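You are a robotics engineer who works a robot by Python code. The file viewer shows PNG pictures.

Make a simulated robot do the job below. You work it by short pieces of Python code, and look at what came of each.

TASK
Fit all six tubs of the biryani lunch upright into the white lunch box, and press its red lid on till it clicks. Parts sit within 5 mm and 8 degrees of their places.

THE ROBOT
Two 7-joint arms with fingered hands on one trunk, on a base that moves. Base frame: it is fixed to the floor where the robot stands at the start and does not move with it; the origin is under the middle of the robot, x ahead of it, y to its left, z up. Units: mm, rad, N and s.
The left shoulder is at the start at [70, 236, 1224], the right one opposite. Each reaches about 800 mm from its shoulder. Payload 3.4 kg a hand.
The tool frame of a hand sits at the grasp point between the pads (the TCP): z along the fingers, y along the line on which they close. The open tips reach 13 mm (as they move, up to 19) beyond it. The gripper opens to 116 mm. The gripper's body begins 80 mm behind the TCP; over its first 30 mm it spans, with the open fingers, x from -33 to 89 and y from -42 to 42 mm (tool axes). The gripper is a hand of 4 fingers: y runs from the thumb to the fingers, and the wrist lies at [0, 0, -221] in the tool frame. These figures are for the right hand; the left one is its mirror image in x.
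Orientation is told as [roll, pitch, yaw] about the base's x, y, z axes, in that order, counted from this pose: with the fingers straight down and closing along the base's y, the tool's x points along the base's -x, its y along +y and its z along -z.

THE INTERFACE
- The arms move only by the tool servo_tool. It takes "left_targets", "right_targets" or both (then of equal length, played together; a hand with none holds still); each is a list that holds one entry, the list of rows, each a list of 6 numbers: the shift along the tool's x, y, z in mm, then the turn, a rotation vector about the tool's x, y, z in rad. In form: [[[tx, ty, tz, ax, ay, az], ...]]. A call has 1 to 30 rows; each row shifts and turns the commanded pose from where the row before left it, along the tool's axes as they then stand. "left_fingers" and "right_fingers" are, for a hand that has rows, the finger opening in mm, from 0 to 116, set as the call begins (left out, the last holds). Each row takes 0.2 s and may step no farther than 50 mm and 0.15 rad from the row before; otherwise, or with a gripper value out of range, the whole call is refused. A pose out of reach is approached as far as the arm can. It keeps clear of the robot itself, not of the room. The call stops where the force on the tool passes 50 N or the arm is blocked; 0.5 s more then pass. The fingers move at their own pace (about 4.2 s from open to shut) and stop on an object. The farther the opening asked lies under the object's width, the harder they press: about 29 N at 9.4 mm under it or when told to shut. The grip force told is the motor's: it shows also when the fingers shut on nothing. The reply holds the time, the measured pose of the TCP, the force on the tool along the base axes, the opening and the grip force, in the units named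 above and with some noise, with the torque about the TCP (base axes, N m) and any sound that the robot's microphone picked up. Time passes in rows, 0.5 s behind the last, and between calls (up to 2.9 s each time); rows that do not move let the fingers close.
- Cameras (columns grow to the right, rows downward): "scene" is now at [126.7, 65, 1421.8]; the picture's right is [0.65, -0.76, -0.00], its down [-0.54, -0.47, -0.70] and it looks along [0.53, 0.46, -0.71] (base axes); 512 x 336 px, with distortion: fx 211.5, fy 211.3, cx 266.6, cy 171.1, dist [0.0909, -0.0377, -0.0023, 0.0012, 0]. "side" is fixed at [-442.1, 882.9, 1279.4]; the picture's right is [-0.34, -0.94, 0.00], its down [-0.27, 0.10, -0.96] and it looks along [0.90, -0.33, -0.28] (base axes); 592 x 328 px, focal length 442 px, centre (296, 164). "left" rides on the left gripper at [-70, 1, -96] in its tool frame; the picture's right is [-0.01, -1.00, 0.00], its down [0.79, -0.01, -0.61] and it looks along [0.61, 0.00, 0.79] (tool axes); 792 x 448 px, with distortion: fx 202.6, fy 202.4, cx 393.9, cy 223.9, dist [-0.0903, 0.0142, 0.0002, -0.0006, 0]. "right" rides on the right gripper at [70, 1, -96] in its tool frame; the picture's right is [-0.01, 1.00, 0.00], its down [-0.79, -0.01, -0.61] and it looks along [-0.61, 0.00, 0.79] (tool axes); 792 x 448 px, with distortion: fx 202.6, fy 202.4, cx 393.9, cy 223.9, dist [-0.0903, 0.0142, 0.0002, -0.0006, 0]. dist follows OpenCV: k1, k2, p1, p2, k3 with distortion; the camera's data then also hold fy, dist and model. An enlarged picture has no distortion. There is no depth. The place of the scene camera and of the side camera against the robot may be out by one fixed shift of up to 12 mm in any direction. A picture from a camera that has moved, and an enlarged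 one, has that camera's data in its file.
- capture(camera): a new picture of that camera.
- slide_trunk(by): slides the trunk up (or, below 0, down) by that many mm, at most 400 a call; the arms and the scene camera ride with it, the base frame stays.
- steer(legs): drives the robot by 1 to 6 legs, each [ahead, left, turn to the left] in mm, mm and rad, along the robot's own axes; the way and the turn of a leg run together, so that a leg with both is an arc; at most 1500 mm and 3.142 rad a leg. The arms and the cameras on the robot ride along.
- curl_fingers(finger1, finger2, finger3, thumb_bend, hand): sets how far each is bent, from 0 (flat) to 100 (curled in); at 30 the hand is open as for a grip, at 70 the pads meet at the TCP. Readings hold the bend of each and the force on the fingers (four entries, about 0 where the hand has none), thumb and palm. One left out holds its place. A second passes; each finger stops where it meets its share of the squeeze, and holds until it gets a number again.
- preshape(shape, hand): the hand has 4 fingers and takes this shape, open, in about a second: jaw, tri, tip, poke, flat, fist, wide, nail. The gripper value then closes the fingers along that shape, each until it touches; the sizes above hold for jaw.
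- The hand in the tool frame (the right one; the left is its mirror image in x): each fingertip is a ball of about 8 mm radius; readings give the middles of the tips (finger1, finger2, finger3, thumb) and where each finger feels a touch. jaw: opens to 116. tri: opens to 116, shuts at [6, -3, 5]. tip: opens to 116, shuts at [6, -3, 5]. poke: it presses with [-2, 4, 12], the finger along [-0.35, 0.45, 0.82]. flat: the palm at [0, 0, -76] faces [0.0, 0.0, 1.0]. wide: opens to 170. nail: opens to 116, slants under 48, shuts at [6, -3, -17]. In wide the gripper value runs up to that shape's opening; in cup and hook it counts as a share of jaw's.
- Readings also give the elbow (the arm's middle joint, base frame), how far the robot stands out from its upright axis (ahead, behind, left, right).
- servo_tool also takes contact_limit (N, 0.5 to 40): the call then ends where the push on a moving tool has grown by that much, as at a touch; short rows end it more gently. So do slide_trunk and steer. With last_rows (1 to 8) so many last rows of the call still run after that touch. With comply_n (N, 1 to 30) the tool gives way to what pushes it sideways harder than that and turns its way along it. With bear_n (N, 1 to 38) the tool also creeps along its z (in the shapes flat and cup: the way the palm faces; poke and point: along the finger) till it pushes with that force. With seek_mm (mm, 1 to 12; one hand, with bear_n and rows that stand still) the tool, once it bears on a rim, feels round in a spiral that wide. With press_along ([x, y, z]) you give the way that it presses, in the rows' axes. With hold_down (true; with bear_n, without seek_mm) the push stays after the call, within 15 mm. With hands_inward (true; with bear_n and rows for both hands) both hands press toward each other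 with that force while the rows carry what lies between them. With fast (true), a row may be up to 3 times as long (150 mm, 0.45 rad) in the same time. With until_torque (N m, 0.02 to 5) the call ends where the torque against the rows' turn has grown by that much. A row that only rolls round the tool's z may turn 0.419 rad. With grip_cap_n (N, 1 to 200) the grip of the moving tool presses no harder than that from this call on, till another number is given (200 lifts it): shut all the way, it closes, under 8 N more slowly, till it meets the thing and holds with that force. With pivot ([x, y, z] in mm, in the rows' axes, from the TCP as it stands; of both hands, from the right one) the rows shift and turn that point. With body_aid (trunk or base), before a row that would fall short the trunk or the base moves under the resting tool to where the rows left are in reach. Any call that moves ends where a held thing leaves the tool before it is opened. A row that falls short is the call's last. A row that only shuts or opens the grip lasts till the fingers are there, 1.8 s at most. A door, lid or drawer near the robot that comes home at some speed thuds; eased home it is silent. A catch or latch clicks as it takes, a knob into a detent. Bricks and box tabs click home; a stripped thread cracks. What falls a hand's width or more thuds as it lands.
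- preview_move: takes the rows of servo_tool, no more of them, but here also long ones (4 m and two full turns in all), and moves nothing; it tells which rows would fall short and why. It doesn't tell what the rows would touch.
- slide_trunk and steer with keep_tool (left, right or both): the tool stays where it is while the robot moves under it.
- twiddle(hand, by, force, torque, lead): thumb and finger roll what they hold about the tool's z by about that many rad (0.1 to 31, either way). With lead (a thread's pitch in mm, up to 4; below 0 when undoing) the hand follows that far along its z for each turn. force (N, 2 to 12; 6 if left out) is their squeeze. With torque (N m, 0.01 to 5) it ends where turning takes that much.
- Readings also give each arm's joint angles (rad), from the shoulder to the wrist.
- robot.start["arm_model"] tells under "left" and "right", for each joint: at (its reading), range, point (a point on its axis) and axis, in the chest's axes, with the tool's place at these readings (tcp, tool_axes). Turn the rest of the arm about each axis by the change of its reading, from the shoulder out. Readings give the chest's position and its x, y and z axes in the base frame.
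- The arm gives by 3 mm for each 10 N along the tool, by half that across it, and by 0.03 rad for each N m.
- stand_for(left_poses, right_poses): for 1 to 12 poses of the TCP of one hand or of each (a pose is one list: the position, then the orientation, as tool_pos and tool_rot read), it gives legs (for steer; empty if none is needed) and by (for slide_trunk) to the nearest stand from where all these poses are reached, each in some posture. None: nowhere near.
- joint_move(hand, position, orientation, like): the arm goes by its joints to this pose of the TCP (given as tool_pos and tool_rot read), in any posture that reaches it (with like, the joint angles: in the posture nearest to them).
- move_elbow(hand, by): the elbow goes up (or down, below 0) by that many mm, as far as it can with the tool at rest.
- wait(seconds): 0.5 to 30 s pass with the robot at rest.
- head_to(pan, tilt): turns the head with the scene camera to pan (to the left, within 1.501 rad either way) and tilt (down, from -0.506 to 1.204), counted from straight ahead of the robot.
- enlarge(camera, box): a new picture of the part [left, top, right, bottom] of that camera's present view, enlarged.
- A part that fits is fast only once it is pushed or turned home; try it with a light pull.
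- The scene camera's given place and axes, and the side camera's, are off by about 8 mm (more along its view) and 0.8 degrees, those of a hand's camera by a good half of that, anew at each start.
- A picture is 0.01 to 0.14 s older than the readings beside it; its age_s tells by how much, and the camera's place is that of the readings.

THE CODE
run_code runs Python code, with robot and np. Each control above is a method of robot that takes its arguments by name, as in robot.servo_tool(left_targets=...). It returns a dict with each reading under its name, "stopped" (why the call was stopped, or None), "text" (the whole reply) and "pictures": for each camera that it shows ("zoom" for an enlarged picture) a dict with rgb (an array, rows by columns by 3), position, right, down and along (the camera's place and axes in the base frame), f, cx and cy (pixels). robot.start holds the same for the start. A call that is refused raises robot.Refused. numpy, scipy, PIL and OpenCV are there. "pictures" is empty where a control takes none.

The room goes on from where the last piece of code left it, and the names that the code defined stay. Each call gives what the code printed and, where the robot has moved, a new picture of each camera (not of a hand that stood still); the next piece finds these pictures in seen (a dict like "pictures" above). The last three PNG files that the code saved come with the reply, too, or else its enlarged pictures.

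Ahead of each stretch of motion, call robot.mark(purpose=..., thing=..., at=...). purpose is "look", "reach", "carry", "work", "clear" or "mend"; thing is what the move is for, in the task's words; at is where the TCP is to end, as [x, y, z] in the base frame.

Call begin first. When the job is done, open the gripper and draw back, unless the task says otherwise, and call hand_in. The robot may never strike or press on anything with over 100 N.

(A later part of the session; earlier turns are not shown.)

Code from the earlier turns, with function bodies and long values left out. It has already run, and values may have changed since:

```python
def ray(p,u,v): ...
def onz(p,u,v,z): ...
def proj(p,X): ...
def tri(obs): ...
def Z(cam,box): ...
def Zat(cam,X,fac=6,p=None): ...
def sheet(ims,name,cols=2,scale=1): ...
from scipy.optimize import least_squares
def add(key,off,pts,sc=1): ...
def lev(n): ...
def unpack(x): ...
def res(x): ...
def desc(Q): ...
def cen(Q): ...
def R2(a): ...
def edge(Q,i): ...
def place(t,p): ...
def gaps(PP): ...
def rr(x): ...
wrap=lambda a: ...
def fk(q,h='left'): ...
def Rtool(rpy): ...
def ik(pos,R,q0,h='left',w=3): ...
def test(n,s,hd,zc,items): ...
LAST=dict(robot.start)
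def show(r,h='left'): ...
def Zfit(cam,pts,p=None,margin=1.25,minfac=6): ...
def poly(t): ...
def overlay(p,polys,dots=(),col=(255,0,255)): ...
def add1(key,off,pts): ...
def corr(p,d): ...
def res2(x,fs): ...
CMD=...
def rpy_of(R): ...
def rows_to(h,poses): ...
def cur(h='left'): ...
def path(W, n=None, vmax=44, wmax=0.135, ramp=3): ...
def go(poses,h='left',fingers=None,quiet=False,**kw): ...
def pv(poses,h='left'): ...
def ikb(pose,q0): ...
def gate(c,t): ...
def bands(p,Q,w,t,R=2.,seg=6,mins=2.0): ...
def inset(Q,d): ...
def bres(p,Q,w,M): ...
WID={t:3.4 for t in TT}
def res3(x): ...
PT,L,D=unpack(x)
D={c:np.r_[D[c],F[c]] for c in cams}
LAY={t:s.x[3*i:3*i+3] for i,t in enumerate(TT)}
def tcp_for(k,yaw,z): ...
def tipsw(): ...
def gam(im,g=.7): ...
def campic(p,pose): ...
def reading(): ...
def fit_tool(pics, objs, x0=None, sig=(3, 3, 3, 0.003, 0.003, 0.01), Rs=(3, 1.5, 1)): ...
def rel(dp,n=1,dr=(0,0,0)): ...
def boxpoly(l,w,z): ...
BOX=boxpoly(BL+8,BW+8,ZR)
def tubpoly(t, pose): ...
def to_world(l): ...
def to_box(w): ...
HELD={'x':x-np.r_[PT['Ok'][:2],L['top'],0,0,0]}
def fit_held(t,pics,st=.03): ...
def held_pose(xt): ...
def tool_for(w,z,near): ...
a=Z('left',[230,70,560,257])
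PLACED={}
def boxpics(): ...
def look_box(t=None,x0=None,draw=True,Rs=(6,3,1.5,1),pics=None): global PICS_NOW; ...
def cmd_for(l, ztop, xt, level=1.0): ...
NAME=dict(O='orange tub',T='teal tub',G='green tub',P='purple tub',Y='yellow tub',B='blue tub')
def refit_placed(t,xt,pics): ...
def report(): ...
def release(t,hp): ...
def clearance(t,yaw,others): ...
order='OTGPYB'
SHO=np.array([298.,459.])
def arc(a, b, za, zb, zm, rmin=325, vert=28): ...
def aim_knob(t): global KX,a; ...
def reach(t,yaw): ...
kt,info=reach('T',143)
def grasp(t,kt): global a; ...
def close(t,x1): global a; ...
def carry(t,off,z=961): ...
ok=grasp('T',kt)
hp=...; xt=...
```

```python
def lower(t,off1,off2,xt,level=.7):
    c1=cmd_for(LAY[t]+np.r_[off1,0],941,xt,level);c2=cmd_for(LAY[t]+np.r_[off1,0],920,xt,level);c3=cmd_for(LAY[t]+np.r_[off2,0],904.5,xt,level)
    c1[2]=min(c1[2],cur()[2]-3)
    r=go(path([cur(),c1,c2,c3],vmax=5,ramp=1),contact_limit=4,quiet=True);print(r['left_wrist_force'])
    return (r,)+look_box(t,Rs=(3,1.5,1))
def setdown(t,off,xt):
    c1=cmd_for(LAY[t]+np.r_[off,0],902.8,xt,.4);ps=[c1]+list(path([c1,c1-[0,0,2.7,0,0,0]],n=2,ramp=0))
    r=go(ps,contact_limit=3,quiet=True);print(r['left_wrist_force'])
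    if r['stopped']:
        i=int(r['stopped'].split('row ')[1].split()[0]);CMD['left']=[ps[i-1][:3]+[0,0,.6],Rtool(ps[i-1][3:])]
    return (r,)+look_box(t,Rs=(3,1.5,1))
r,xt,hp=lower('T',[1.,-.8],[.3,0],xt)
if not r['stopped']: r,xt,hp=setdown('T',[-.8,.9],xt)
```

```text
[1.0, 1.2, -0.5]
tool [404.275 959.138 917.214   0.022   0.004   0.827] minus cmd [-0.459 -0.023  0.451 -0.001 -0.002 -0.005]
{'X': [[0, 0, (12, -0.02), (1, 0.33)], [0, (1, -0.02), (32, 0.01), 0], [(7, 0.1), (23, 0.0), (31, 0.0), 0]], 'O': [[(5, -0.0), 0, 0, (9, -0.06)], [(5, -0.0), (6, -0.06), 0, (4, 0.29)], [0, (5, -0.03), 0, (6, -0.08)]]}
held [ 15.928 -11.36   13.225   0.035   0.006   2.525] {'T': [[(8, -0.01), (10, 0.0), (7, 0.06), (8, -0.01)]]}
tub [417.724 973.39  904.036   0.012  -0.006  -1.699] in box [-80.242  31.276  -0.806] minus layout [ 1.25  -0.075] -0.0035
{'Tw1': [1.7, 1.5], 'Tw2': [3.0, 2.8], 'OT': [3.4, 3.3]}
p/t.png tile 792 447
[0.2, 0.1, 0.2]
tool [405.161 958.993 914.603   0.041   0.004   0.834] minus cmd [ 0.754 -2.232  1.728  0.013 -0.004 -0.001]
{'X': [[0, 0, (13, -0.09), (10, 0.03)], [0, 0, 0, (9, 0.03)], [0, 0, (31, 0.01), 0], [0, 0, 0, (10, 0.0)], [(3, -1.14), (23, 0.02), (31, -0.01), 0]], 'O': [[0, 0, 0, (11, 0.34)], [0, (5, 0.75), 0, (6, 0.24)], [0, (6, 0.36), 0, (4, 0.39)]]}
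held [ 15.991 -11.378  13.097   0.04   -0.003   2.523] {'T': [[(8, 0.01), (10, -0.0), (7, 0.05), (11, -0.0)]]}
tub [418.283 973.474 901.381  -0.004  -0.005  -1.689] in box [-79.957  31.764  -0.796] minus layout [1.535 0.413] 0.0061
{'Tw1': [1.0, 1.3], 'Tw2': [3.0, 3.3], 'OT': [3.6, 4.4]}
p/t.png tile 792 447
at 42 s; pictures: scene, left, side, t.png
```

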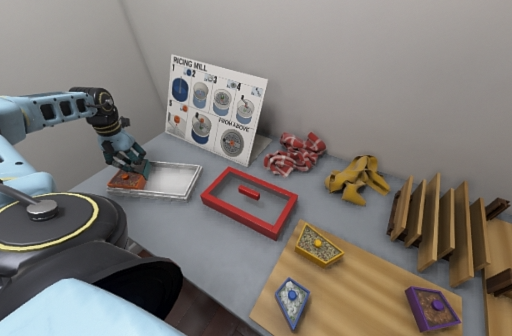

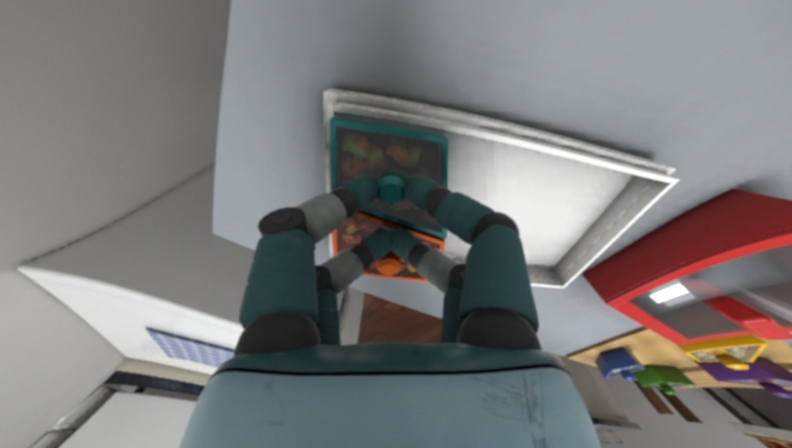

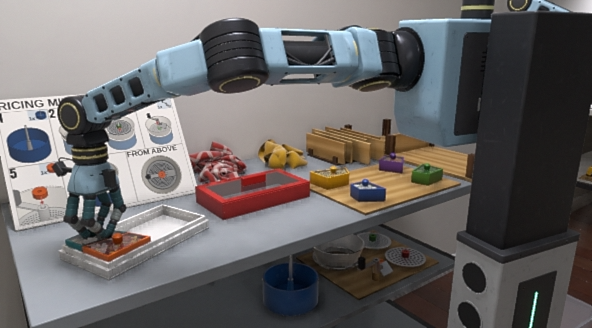

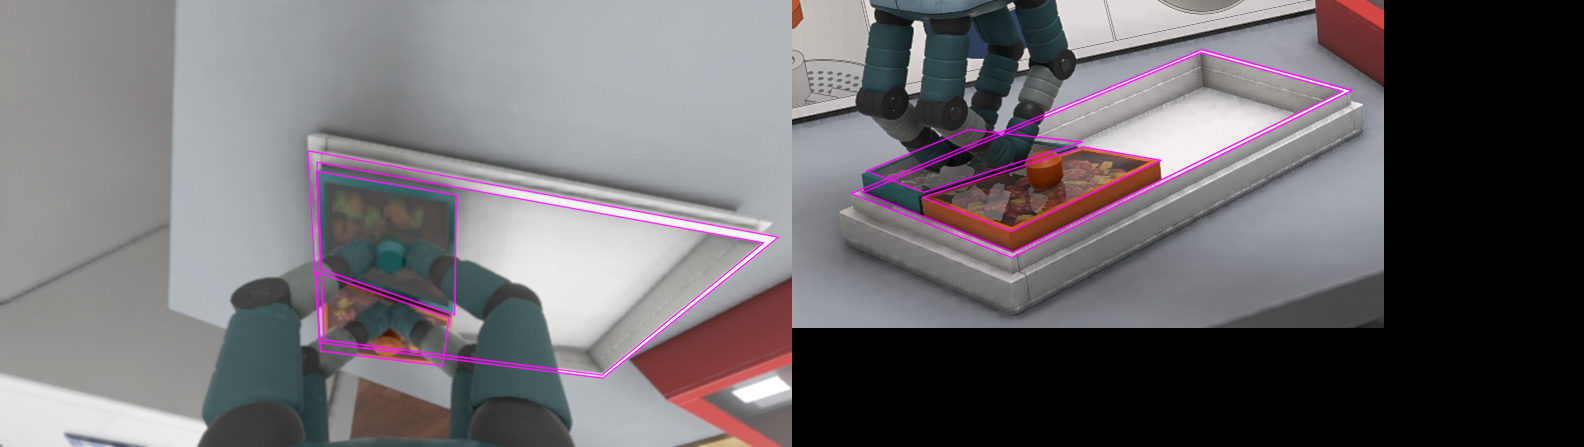

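```python
def fit_tool(pics,objs,x0=None,sig=(3,3,3,.003,.003,.01),Rs=(3,1.5,1)):
    x0=reading() if x0 is None else np.array(x0,float);x=x0.copy()
    for R in Rs:
        MM=[(p,t,Q,bands(campic(p,x),Q,WID[t],t,R=R,seg=5,mins=1.5)) for p in pics for t,Q in objs.items()]
        MM=[m for m in MM if len(m[3])>2];c=max(1,R*1.3)
        def f(x):
            C={id(p):campic(p,x) for p in pics}
            e=np.concatenate([bres(C[id(p)],Q,WID[t],M)/M[:,3]/np.hypot(.15,.6/M[:,3]) for p,t,Q,M in MM])
            return np.r_[np.sign(e)*c*np.sqrt(np.log1p((e/c)**2)),(x-x0)/sig]
        x=least_squares(f,x,x_scale=[1,1,1,.01,.01,.01]).x
    info={}
    for t in objs:
        E=[np.c_[M[:,0],bres(campic(p,x),Q,WID[t],M)/M[:,3]] for p,tt,Q,M in MM if tt==t]
        if E:
            E=np.vstack(E);info[t]=[(int((E[:,0]==i).sum()),round(float(np.median(E[E[:,0]==i,1])),2)) if (E[:,0]==i).any() else 0 for i in range(4)]
    return x,info
xt,hp=look_box('T',x0=np.r_[cur()[:3]+[-.5,0,.8],reading()[3:]],Rs=(2,1.2,1),pics=PICS_NOW);print(reading(),cur())
```

```text
tool [404.995 959.051 914.311   0.039   0.004   0.835] minus cmd [ 0.587 -2.174  1.436  0.011 -0.003 -0.   ]
{'X': [(2, -1.11), (23, 0.04), (75, -0.0), (32, 0.03)], 'O': [0, (11, 0.3), 0, (21, 0.4)]}
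held [ 15.996 -11.356  13.133   0.039  -0.003   2.524] {'T': [(7, 0.02), (10, -0.0), (7, 0.07), (11, -0.01)]}
tub [418.1   973.524 901.04   -0.004  -0.006  -1.689] in box [-80.111  31.653  -0.796] minus layout [1.381 0.302] 0.006
{'Tw1': [1.1, 1.5], 'Tw2': [2.9, 3.1], 'OT': [3.5, 4.2]}
p/t.png tile 792 447
[404.8   961.3   914.3     0.029   0.007   0.835] [404.408 961.225 912.874   0.028   0.007   0.835]
at 42 s; pictures: t.png
```

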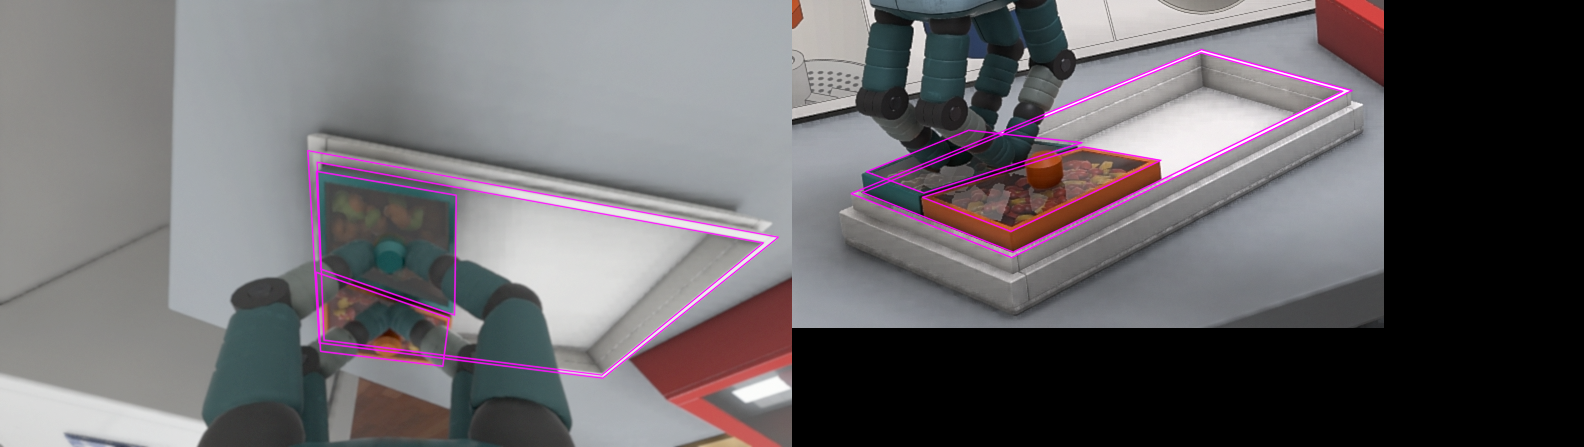

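```python
_bands=bands;SKIP=set()
def bands(p,Q,w,t,**kw):
    M=_bands(p,Q,w,t,**kw)
    return M[[ (t,int(i)) not in SKIP for i in M[:,0]]] if len(M) else M
SKIP={('X',3)}
xt,hp=look_box('T',x0=np.r_[cur()[:3]+[-.5,0,.8],reading()[3:]],Rs=(2,1.2,1),pics=PICS_NOW,draw=False)
a=Z('left',[260,80,440,182]);a2=Z('left',[280,200,500,324]);b=Z('side',[52,225,142,275]);c=Z('scene',[100,150,186,206])
pl=[BOX,inset(BOX,4),tubpoly('T',hp),tubpoly('O',PLACED['O'])]
sheet([gam(overlay(campic(a,xt),pl)),gam(overlay(campic(a2,xt),pl)),overlay(corr(b,D['side']),pl),c['rgb']],'p/t.png',cols=2)
```

```text
tool [403.35  961.146 914.021   0.031   0.005   0.836] minus cmd [-1.057 -0.079  1.146  0.002 -0.002  0.001]
{'X': [(7, 0.05), (23, -0.0), (76, -0.0), 0], 'O': [(10, -0.03), (12, 0.0), 0, (22, 0.02)]}
held [ 16.005 -11.37   13.12    0.04   -0.004   2.523] {'T': [(6, 0.01), (10, -0.01), (7, 0.07), (11, -0.01)]}
tub [416.519 975.548 900.725   0.002  -0.013  -1.688] in box [-82.679  31.691  -0.795] minus layout [-1.186  0.34 ] 0.0075
{'Tw1': [1.0, 1.5], 'Tw2': [0.3, 0.6], 'OT': [2.9, 3.7]}
p/t.png tile 792 447
at 42 s; pictures: t.png
```

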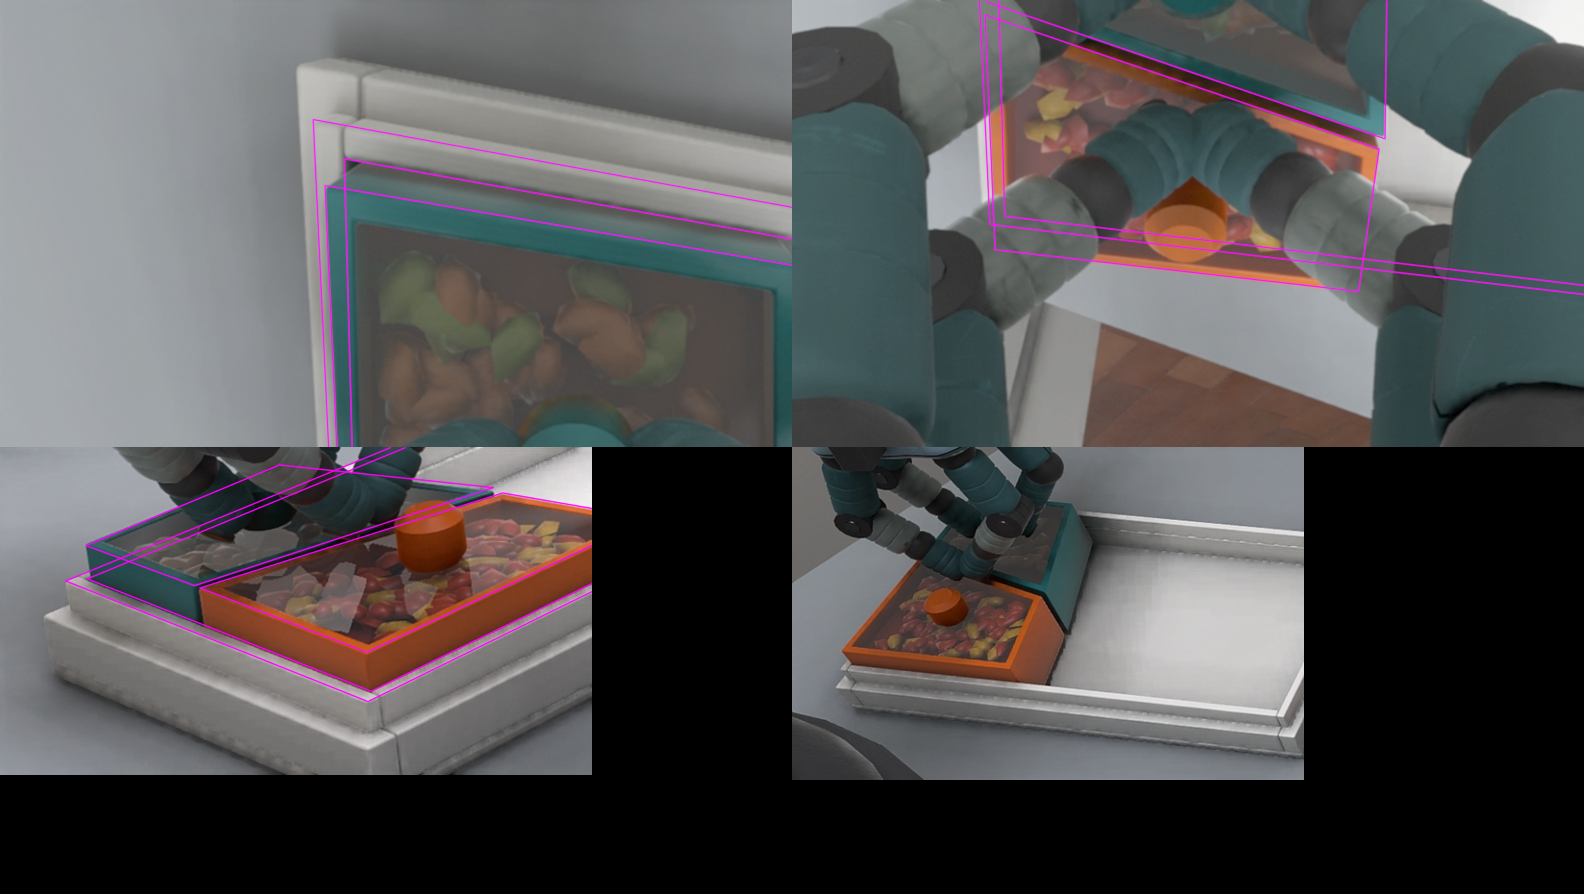

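```python
from scipy.spatial import ConvexHull
OCC={}
def bands(p,Q,w,t,**kw):
    M=_bands(p,Q,w,t,**kw)
    if len(M): M=M[[(t,int(i)) not in SKIP for i in M[:,0]]]
    z=Q[:,2].mean()
    if z>500:
        for k,T_ in OCC.items():
            if k==t or not len(M) or T_[:,2].mean()<z+2: continue
            Bq=T_.copy();Bq[:,2]=np.maximum(z,T_[:,2]-37);P=np.vstack([T_,Bq])
            P=np.vstack([P]+[P+(P[[1,2,3,0,5,6,7,4]]-P)*f for f in (.25,.5,.75)]);P=P[(P-p['position'])@p['along']>8]
            if len(P)<4: continue
            H=ConvexHull(proj(p,P),qhull_options='QJ').equations
            M=M[(M[:,1:3]@H[:,:2].T+H[:,2]).max(1)>(w/2+2.)*M[:,3]]
    return M
_look_box=look_box
def look_box(t=None,**kw):
    OCC.clear();OCC.update({k:tubpoly(k,v) for k,v in PLACED.items()})
    x0=np.r_[(cur()[:3]+reading()[:3])/2+[-1,0.3,-.3],reading()[3:]]
    if HELD.get('t') and HELD['t'] not in PLACED: OCC[HELD['t']]=tubpoly(HELD['t'],held_pose(x0))
    kw.setdefault('x0',x0);kw.setdefault('Rs',(4,2,1.2,1))
    o=_look_box(t,**kw);return o
SKIP=set();HELD['t']='T'
xt=release('T',hp);OCC.clear()
kt,info=reach('P',10)
```

```text
35.3 [0.0, 0.0, 0.0, 0.0, 1.8, 0.1] [[-18.4, 21.8, 4.5], [19.6, 22.1, 4.4], [19.1, -22.1, 4.1], [-18.7, -27.2, 4.2]]
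tool [402.914 960.856 914.704   0.028   0.002   0.837] minus cmd [-1.494 -0.369  1.83   0.    -0.005  0.001]
{'X': [(4, 0.07), (23, 0.0), (70, 0.0), 0], 'O': [(8, 0.01), (16, -0.01), (2, -0.19), (20, -0.0)]}
O top 900.7 off layout [-1.368 -1.332] -0.04
T top 900.7 off layout [-0.964  0.387] 0.13
{'Ow0': [0.3, 0.3], 'Ow1': [0.2, 0.3], 'Tw1': [1.1, 1.2], 'Tw2': [0.6, 0.7], 'OT': [3.1, 3.5]}
25 every row is in reach
stopped None t 50.0
  tool_pos [672.9, 138.0, 933.5]
  tool_rot [0.001, -0.001, 0.179]
  wrist_force [1.4, -1.1, 0.3]
  wrist_torque [0.02, -0.01, 0.0]
  gripper_width 33.5
  grasp_force 0.0
  finger forces [0.1, 0.0, 0.1, 0.0, 0.1, 0.0]
  fingertips [[-18.9, 24.6, 4.4], [19.1, 23.4, 5.1], [19.4, -23.7, 3.5], [-19.3, -23.3, 4.1]]
  joint angles [1.318, -0.122, -1.511, 1.292, -1.841, 1.583, -0.091]
  elbow [562.0, 424.2, 1158.4]
  left joints allow a turn about the tool's z of [2.793, -3.316]
  cmd [674.212 138.584 931.      0.      0.      0.175]
tool [673.421 139.493 932.733   0.002  -0.002   0.176] minus cmd [-0.791  0.909  1.733  0.002 -0.002  0.002] {'P': [(8, -0.09), (6, 0.05), (8, 0.0), (8, 0.08)]} knob in tool [-19.597  -1.089  14.796]
p/t.png tile 792 447
at 50 s; pictures: scene, left, side, t.png
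```

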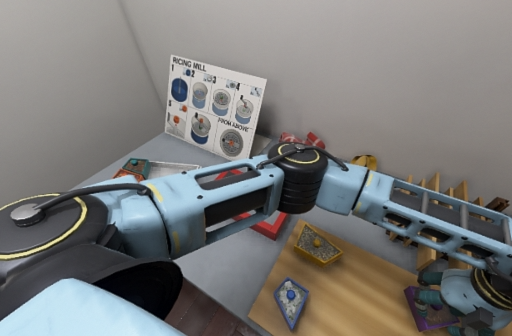

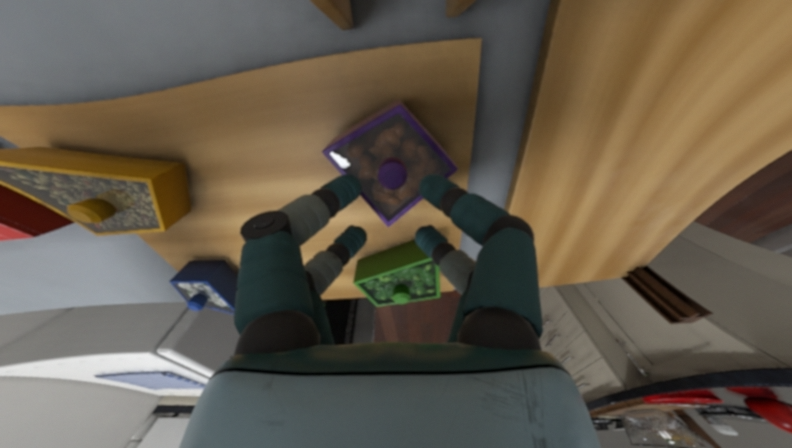

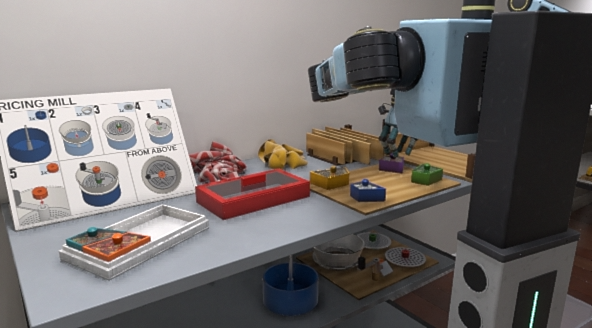

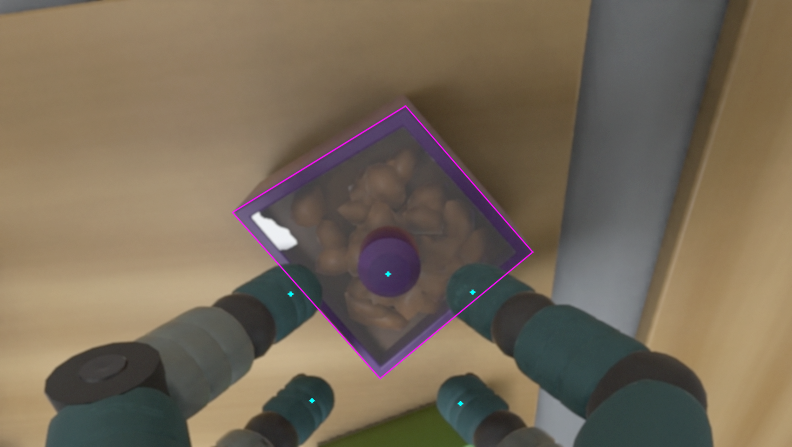

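```python
ok=grasp('P',kt);print(ok);HELD['t']='P'
if ok: xt,hp=carry('P',[-1.5,-1.5],z=950)
```

```text
before closing [-19.134  -1.248  -0.796]
17.0 [7.7, 0.1, 0.0, 0.0, 7.8, 0.0] [[-18.9, 7.8, 4.4], None, None, [-19.7, -9.9, 2.7]]
(array([-19.294,  -2.795,  12.901,   0.004,  -0.003,   0.155]), {'P': [(6, -0.06), (3, 0.09), (8, -0.02), (8, 0.0)]})
False
at 52 s; pictures: scene, left, side, 182_zoom.png, 184_zoom.png
```

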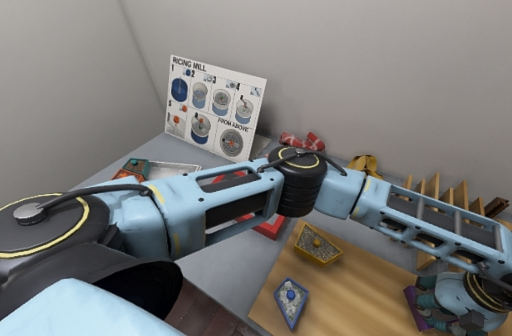

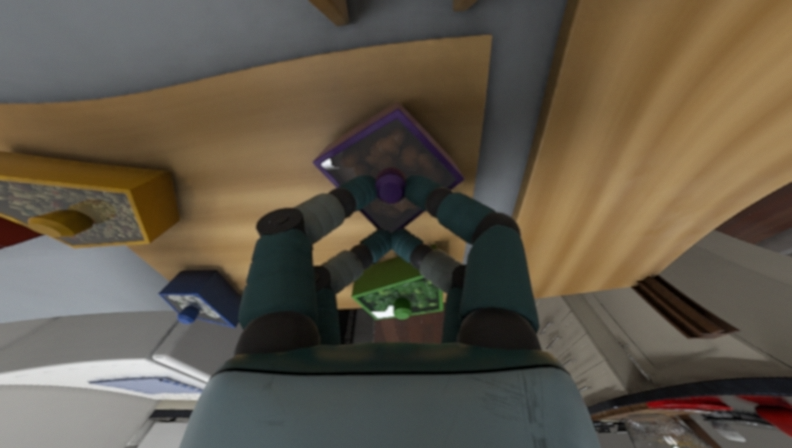

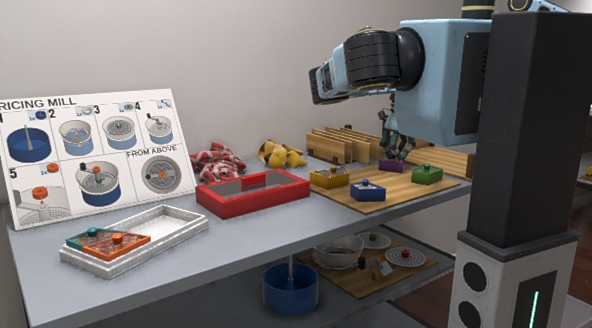

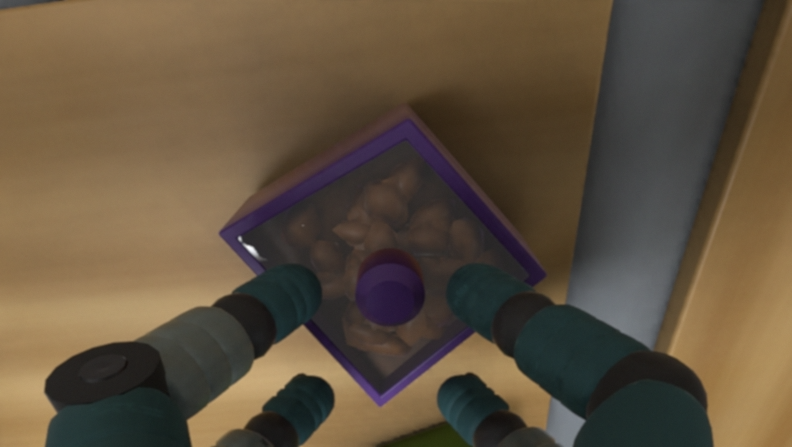

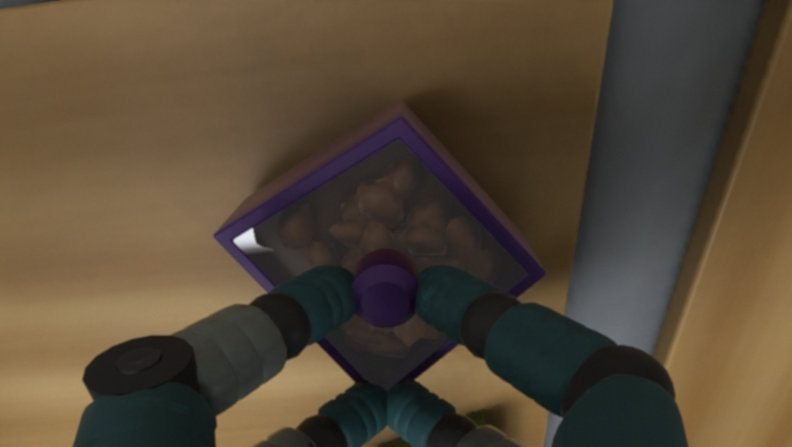

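```python
r=go(rel([0,0,0],1),fingers=6,quiet=True);print(r['left_gripper_width'],r['left_finger forces'],r['left_grasp_force'])
if min(r['left_finger forces'][0],r['left_finger forces'][4])>10:
    print(fit_held('P',[Z('left',[230,70,560,257])],st=.005))
    xt,hp=carry('P',[-1.5,-1.5],z=950)
```

```text
15.8 [6.3, 0.0, 0.0, 0.0, 6.3, 0.1] 8.1
at 53 s; pictures: scene, side
```

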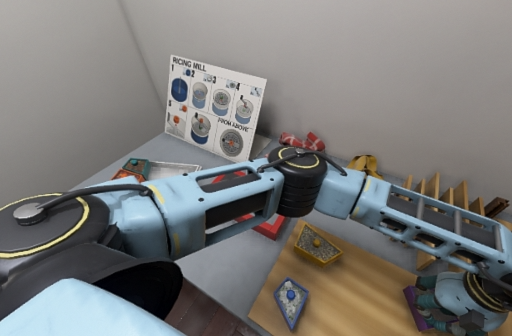

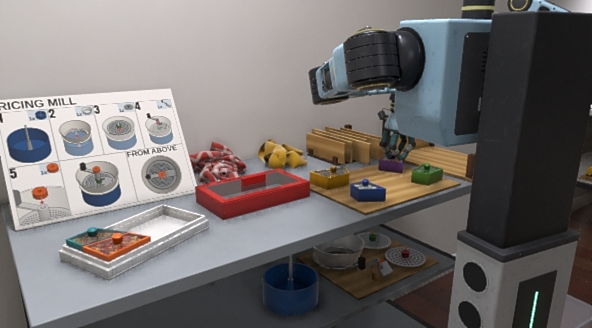

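```python
print(r.get('left_touch'),r['left_fingertips'],r.get('left_mean force'))
print(fit_held('P',[Z('left',[230,70,560,257])],st=.005))
w=to_world(LAY['P']+[-1.5,-1.5,0]);c=cur();g=tool_for(w,950,c[5]+wrap(w[2]))+[.8,-.5,0,0,0,0]
p=path(arc(c,g,c[2]+58,972,1000));print(len(p),pv(p),p[:4])
robot.mark(purpose='carry',thing='purple tub',at=[float(g[0]),float(g[1]),915])
r=go(path([c,c+[0,0,25,0,0,0]],vmax=12,ramp=1))
a=Z('left',[230,70,560,257]);print(fit_held('P',[a]))
sheet([gam(overlay(campic(a,HELD['x']),[tubpoly('P',np.zeros(6))]))],'p/t.png',cols=1)
```

```text
[[-18.9, 9.0, 4.1], None, None, [-19.1, -9.3, 4.4]] [[-19.1, 14.1, 4.4], [19.5, 6.1, 0.3], [19.1, -7.1, 1.0], [-18.5, -15.0, 3.4]] [-0.09, -0.35, 0.09]
(array([-19.262,  -2.961,  13.111,   0.002,  -0.001,   0.153]), {'P': [(6, -0.0), (4, -0.01), (8, 0.03), (8, 0.0)]})
21 every row is in reach [[675.008 137.645 928.801   0.      0.      0.175]
 [675.008 137.645 953.798   0.      0.      0.175]
 [672.55  148.284 986.454   0.      0.      0.194]
 [663.212 188.702 999.517   0.      0.      0.268]]
stopped None t 53.9
  tool_pos [674.6, 139.1, 943.3]
  tool_rot [0.001, -0.001, 0.179]
  wrist_force [0.1, 0.6, -1.5]
  wrist_torque [0.0, 0.03, 0.01]
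  gripper_width 15.8
  grasp_force 17.5
  finger forces [13.8, 0.0, 0.0, 0.0, 13.8, 0.0]
  fingertips [[-19.1, 14.1, 4.4], [19.7, 5.2, 1.2], [18.6, -6.0, 0.4], [-18.8, -14.1, 3.3]]
  joint angles [1.333, -0.119, -1.501, 1.299, -1.827, 1.597, -0.089]
  elbow [566.1, 427.4, 1163.7]
  left_touch [[-19.0, 9.2, 3.3], None, None, [-19.2, -9.1, 3.0]]
  left joints allow a turn about the tool's z of [2.793, -3.316]
  cmd [675.008 137.645 941.303   0.      0.      0.175]
(array([-19.32 ,  -3.285,  13.018,   0.016,   0.012,   0.155]), {'P': [(7, -0.03), (5, 0.01), (8, 0.01), (8, -0.01)]})
p/t.png tile 792 447
at 54 s; pictures: scene, left, side, t.png
```

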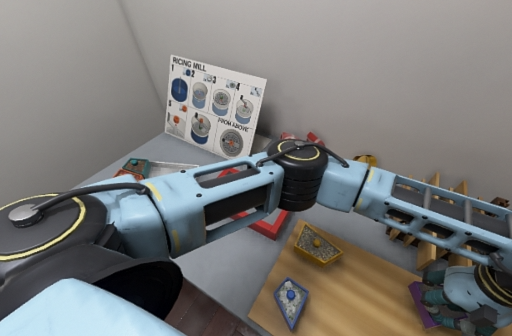

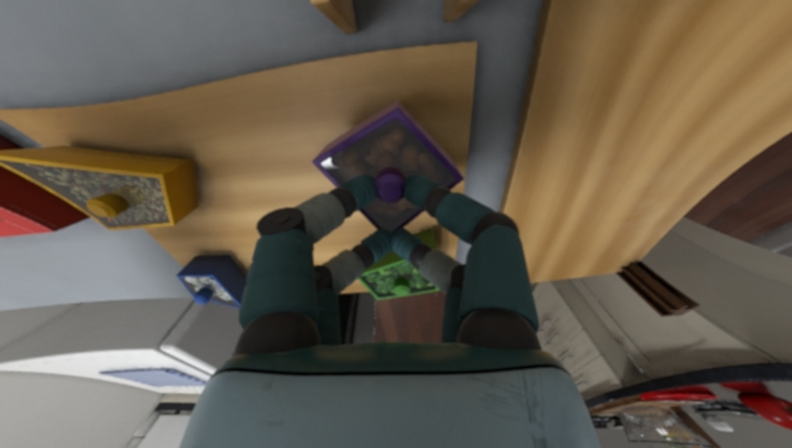

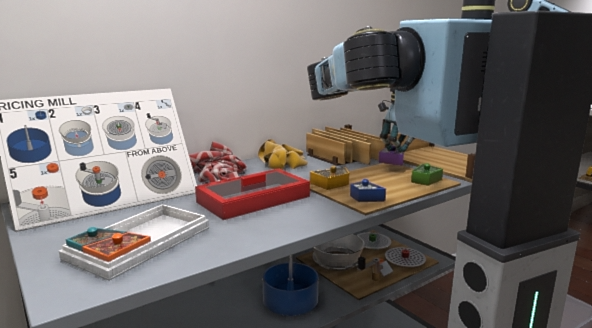

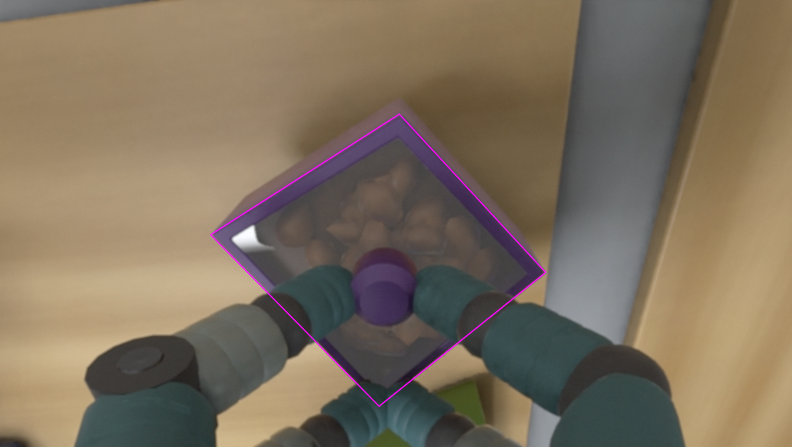

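```python
c=cur();r=go(path(arc(c,g,976,972,1000)));xt,hp=look_box('P')
```

```text
stopped None t 59.5
  tool_pos [516.9, 823.2, 952.3]
  tool_rot [0.002, -0.002, 1.42]
  wrist_force [-0.3, 0.0, -0.8]
  wrist_torque [-0.04, 0.01, -0.01]
  gripper_width 14.8
  grasp_force 18.3
  finger forces [15.0, 0.0, 0.1, 0.1, 15.0, 0.1]
  fingertips [[-19.1, 14.1, 4.4], [19.7, 5.2, 1.2], [18.6, -6.0, 0.4], [-18.8, -14.1, 3.3]]
  joint angles [1.089, 1.829, -1.353, 1.7, -1.485, 1.311, -0.379]
  elbow [238.2, 729.8, 1250.6]
  left_touch [[-19.7, 9.1, 4.1], None, None, [-18.9, -9.2, 3.8]]
  left joints allow a turn about the tool's z of [2.618, -3.316]
  cmd [516.634 823.153 950.      0.      0.      1.424]
tool [515.517 823.102 951.241   0.002  -0.007   1.418] minus cmd [-1.117 -0.051  1.241  0.002 -0.007 -0.006]
{'X': [(47, 0.06), (8, -0.26), (46, 0.0), 0], 'O': [0, (18, -0.06), (10, 0.08), (8, -0.13)], 'T': [0, 0, 0, (6, -0.45)]}
held [-19.455  -3.348  12.759   0.02    0.018   0.17 ] {'P': [(5, -0.04), (4, 0.02), (8, -0.06), (8, 0.0)]}
tub [518.783 842.893 938.988  -0.014  -0.028   1.248] in box [84.78  28.13   2.141] minus layout [-1.416 -1.454] -0.0226
{'Pw1': [4.0, 2.3], 'Pw2': [3.7, 2.4]}
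p/t.png tile 792 447
at 59 s; pictures: scene, left, side, t.png
```

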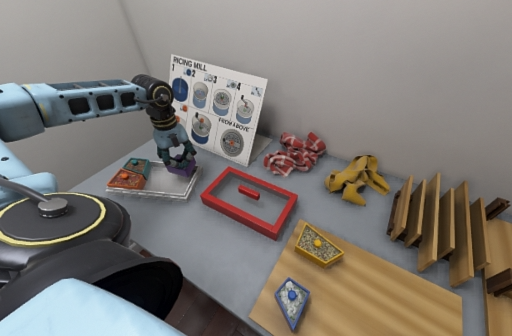

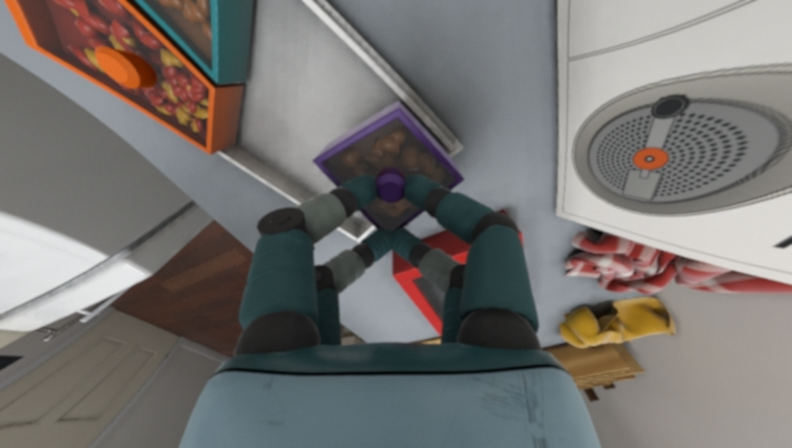

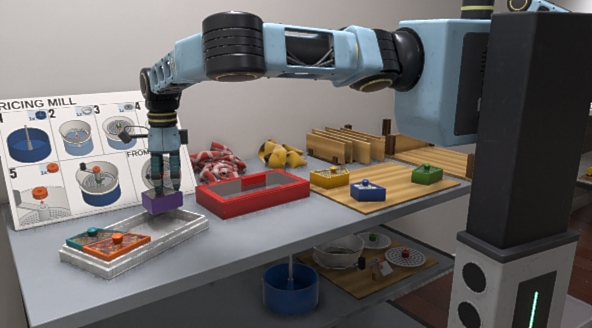

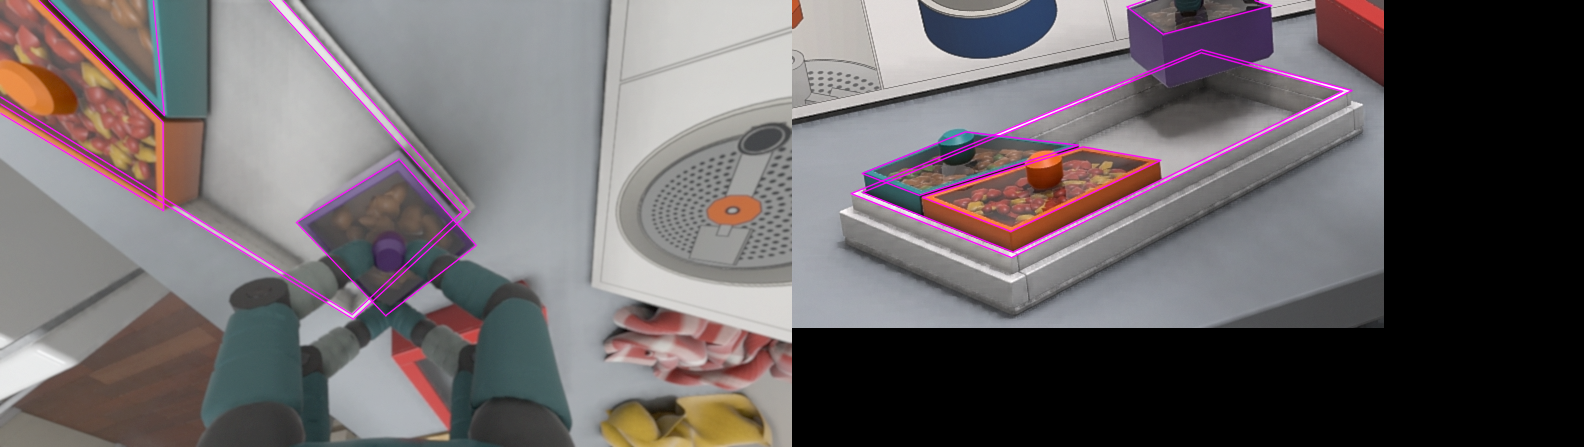

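```python
r,xt,hp=lower('P',[-1.2,-1.2],[-.3,-.3],xt)
d=to_box(hp)-LAY['P']
if not r['stopped'] and np.abs(d[:2]).max()<2.5: r,xt,hp=setdown('P',[.8,.8],xt)
```

```text
[0.1, 1.1, -0.2]
tool [518.084 824.751 916.604   0.014   0.012   1.449] minus cmd [-0.866  1.527  0.585  0.001 -0.006  0.002]
{'X': [(32, 0.06), 0, (13, 0.0), 0], 'O': [0, (11, -0.09), (10, -0.03), (5, -0.17)], 'T': [(4, 0.99), 0, 0, (3, -0.29)]}
held [-19.397  -3.389  12.751   0.022   0.024   0.169] {'P': [(7, -0.0), (4, 0.01), (8, -0.04), (8, 0.01)]}
tub [520.524 844.449 904.101  -0.006  -0.014   1.28 ] in box [84.66  30.462  2.173] minus layout [-1.536  0.878] 0.0092
{'Pw1': [2.9, 3.4], 'Pw2': [0.4, 0.8]}
p/t.png tile 792 447
stopped stopped in row 3 (left hand): the force on the tool changed by as much as was asked; the commanded pose now lies on the row's line, as far along as the tool got t 63.0
  tool_pos [520.6, 822.4, 914.5]
  tool_rot [0.019, 0.021, 1.44]
  wrist_force [0.0, 1.3, 0.1]
  wrist_torque [0.0, 0.04, 0.0]
  gripper_width 14.9
  grasp_force 18.2
  finger forces [15.3, 0.0, 0.0, 0.0, 15.0, 0.1]
  fingertips [[-19.1, 14.1, 4.4], [19.7, 5.2, 1.2], [18.6, -6.0, 0.4], [-18.8, -14.1, 3.3]]
  joint angles [1.04, 1.759, -1.4, 1.634, -1.48, 1.239, -0.368]
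  elbow [254.9, 732.2, 1239.3]
  left_touch [[-20.2, 9.7, 3.0], None, None, [-19.1, -8.3, 2.7]]
  left joints allow a turn about the tool's z of [2.618, -3.316]
  stopped in row 3 (left hand) the force on the tool changed by as much as was asked; the commanded pose now lies on the row's line, as far along as the tool got
  cmd [520.303 821.522 912.265   0.016   0.023   1.438]
[0.0, 1.3, 0.1]
tool [518.567 822.387 913.604   0.021   0.019   1.44 ] minus cmd [-1.735  0.865  0.738  0.004 -0.004  0.002]
{'X': [(34, 0.06), 0, (13, 0.01), 0], 'O': [0, (10, -0.1), (10, -0.02), (4, -0.13)], 'T': [(2, 1.04), 0, 0, (2, -0.31)]}
held [-19.543  -3.494  12.854   0.022   0.034   0.17 ] {'P': [(6, -0.02), (4, 0.02), (8, -0.05), (8, 0.01)]}
tub [521.056 842.284 901.062   0.002  -0.016   1.27 ] in box [86.681 29.518  2.163] minus layout [ 0.485 -0.067] -0.0008
{'Pw1': [1.3, 1.1], 'Pw2': [1.6, 1.5]}
p/t.png tile 792 447
at 63 s; pictures: scene, left, side, t.png
```

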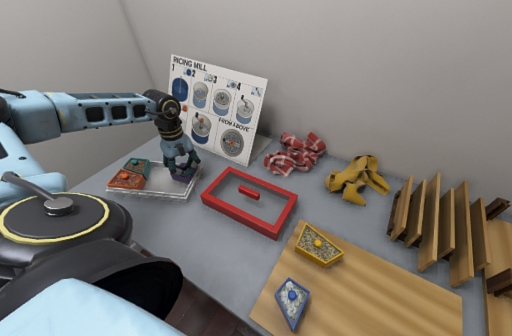

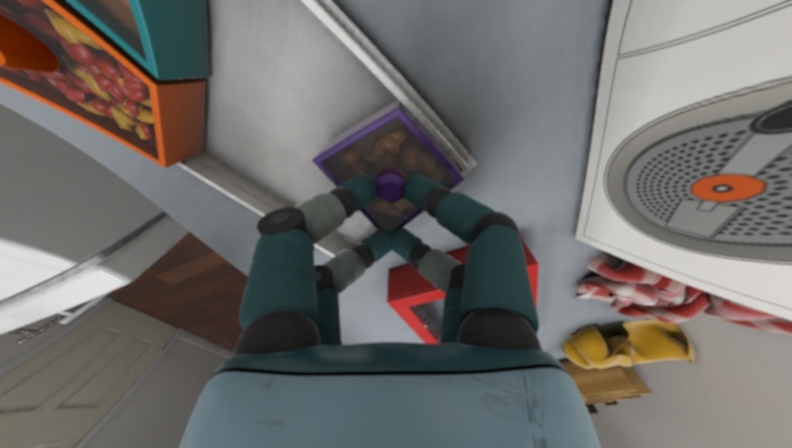

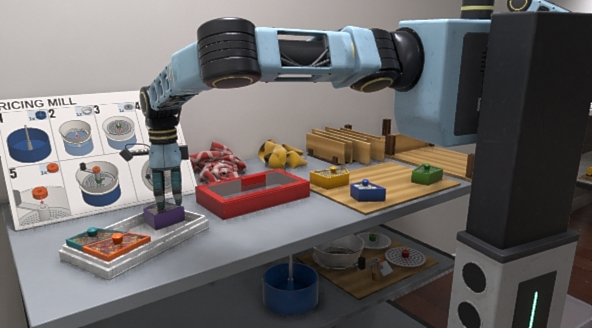

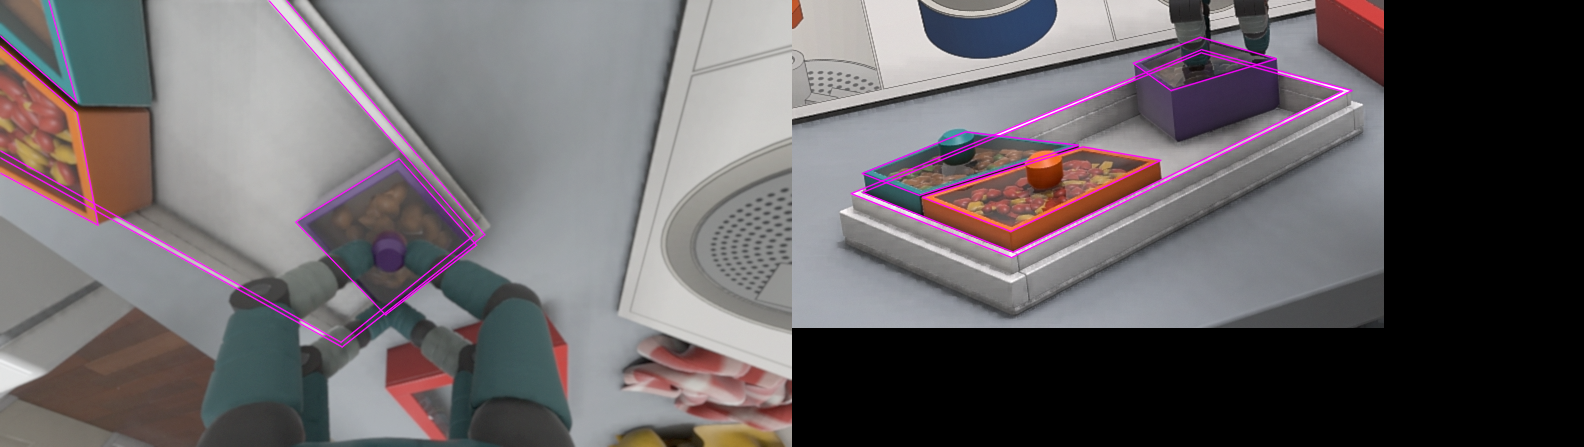

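```python
xt=release('P',hp);OCC.clear()
print({y:round(clearance('G',np.radians(y),'OTP')) for y in range(100,220,10)})
kt,info=reach('G',-45)
```

```text
31.2 [0.0, 0.0, 0.0, 0.0, 2.1, 0.0] [[-18.7, 24.7, 4.0], [19.6, 23.1, 4.2], [18.6, -23.3, 4.4], [-18.6, -23.9, 5.5]]
tool [518.69  821.392 915.522   0.016   0.014   1.439] minus cmd [-1.613 -0.13   2.657 -0.001 -0.009  0.001]
{'X': [(31, 0.15), (12, -0.22), (12, 0.09), 0], 'O': [0, (10, -0.06), (10, 0.14), (4, -0.2)], 'T': [(1, 1.03), 0, 0, (2, -0.23)]}
O top 900.7 off layout [-1.368 -1.332] -0.04
T top 900.7 off layout [-0.964  0.387] 0.13
P top 901.2 off layout [ 1.087 -0.011] -0.26
{'Ow0': [0.3, 0.3], 'Ow1': [0.2, 0.3], 'Pw1': [0.8, 0.4], 'Pw2': [1.7, 1.4], 'Tw1': [1.1, 1.2], 'Tw2': [0.6, 0.7], 'OT': [3.1, 3.5]}
{100: 18, 110: 16, 120: 15, 130: 16, 140: 16, 150: 8, 160: 1, 170: -4, 180: -3, 190: 2, 200: 4, 210: 5}
22 every row is in reach
stopped None t 70.3
  tool_pos [551.4, 124.3, 933.9]
  tool_rot [-0.003, 0.002, -0.786]
  wrist_force [0.1, -0.1, -0.4]
  wrist_torque [-0.01, 0.02, -0.04]
  gripper_width 32.6
  grasp_force 0.1
  finger forces [0.0, 0.0, 0.0, 0.0, 0.0, 0.1]
  fingertips [[-18.7, 24.7, 4.0], [19.5, 23.8, 3.7], [19.4, -23.8, 3.6], [-18.6, -23.9, 5.5]]
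  joint angles [1.302, -0.098, -1.595, 1.703, -1.834, 1.604, -0.658]
  elbow [563.5, 432.9, 1150.4]
  left joints allow a turn about the tool's z of [2.269, -3.84]
  cmd [551.955 123.374 931.      0.      0.     -0.785]
tool [553.028 126.652 932.871  -0.004   0.001  -0.785] minus cmd [ 1.073  3.278  1.871 -0.004  0.001  0.   ] {'G': [(7, 0.05), (8, -0.06), (11, 0.01), (7, -0.09)]} knob in tool [-20.566  -3.022  14.908]
p/t.png tile 792 447
at 70 s; pictures: scene, left, side, t.png
```

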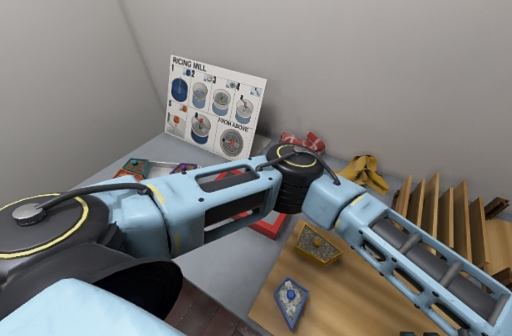

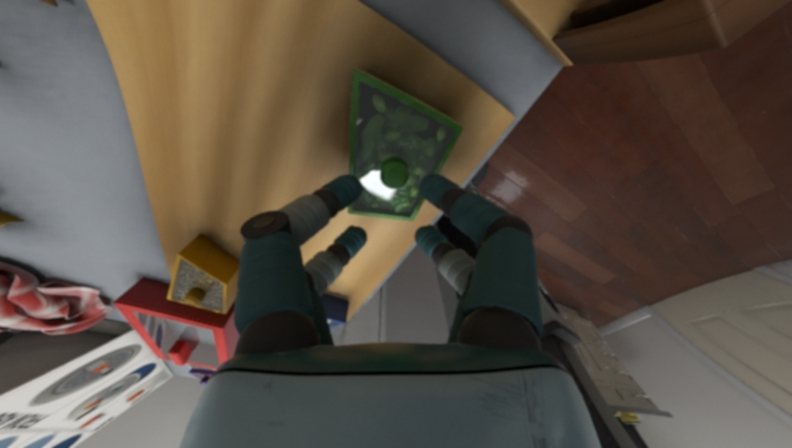

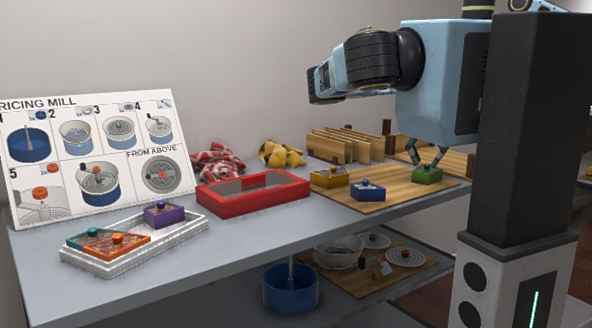

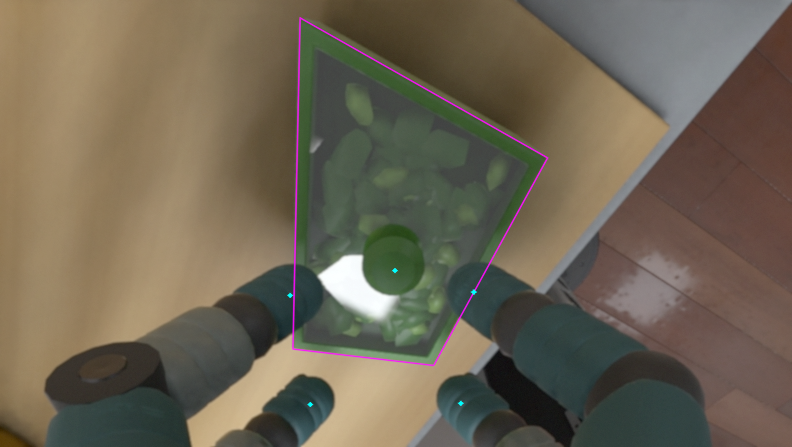

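```python
def close(t,x1):
    global a
    r=go(rel([0,0,0],2),fingers=6,grip_cap_n=18,quiet=True);print(r['left_gripper_width'],r['left_finger forces'],r.get('left_touch'))
    a=Z('left',[230,70,560,257]);HELD['x']=x1-np.r_[PT[t+'k'][:2],L['top'],0,0,0];HELD['t']=t;print(fit_held(t,[a],st=.005))
    return r['left_finger forces'][0]>5.5 and r['left_finger forces'][4]>5.5 and r['left_gripper_width']>10
ok=grasp('G',kt-[0,0,.8]);print(ok)
if ok: xt,hp=carry('G',[-6,.6],z=958)
```

```text
before closing [-19.144   1.548   0.417]
14.1 [16.0, 0.0, 0.0, 0.1, 15.8, 0.1] [[-19.0, 8.8, 4.2], None, None, [-18.1, -8.0, 4.4]]
(array([-13.668,  13.74 ,  13.735,  -0.003,   0.   ,  -0.772]), {'G': [(4, -0.01), (8, -0.0), (11, 0.0), (10, 0.0)]})
True
29 every row is in reach
stopped None t 79.8
  tool_pos [479.6, 804.8, 959.0]
  tool_rot [0.002, -0.002, 2.421]
  wrist_force [0.1, 0.3, -1.3]
  wrist_torque [-0.03, -0.03, 0.03]
  gripper_width 14.2
  grasp_force 18.0
  finger forces [16.6, 0.0, 0.1, 0.0, 16.5, 0.1]
  fingertips [[-19.4, 14.1, 3.6], [18.6, 5.5, 1.0], [18.6, -4.8, 1.5], [-18.9, -12.5, 4.0]]
  joint angles [1.192, 1.972, -1.452, 1.864, -1.496, 1.311, 0.639]
  elbow [196.6, 714.3, 1258.6]
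  left_touch [[-18.8, 8.5, 4.2], None, None, [-17.7, -7.0, 4.3]]
  left joints allow a turn about the tool's z of [3.491, -2.269]
  cmd [479.4   803.824 958.      0.      0.      2.419]
tool [479.969 805.562 958.044   0.005  -0.002   2.421] minus cmd [ 0.569  1.738  0.044  0.005 -0.002  0.002]
{'X': [(3, 0.03), 0, (40, 0.1), 0], 'P': [0, 0, (12, -0.23), (18, -0.0)]}
held [-13.968  13.783  13.252   0.006   0.003  -0.773] {'G': [(4, -0.0), (7, 0.02), (11, 0.01), (10, 0.04)]}
tub [465.269 818.649 944.88   -0.004  -0.002  -3.089] in box [ 70.096 -28.754  -2.197] minus layout [-6.367  2.171] 0.0033
{'Gw3': [3.6, 3.8], 'Gw0': [7.9, 8.1], 'GP': [1.1, 0.7]}
p/t.png tile 792 447
at 80 s; pictures: scene, left, side, t.png
```

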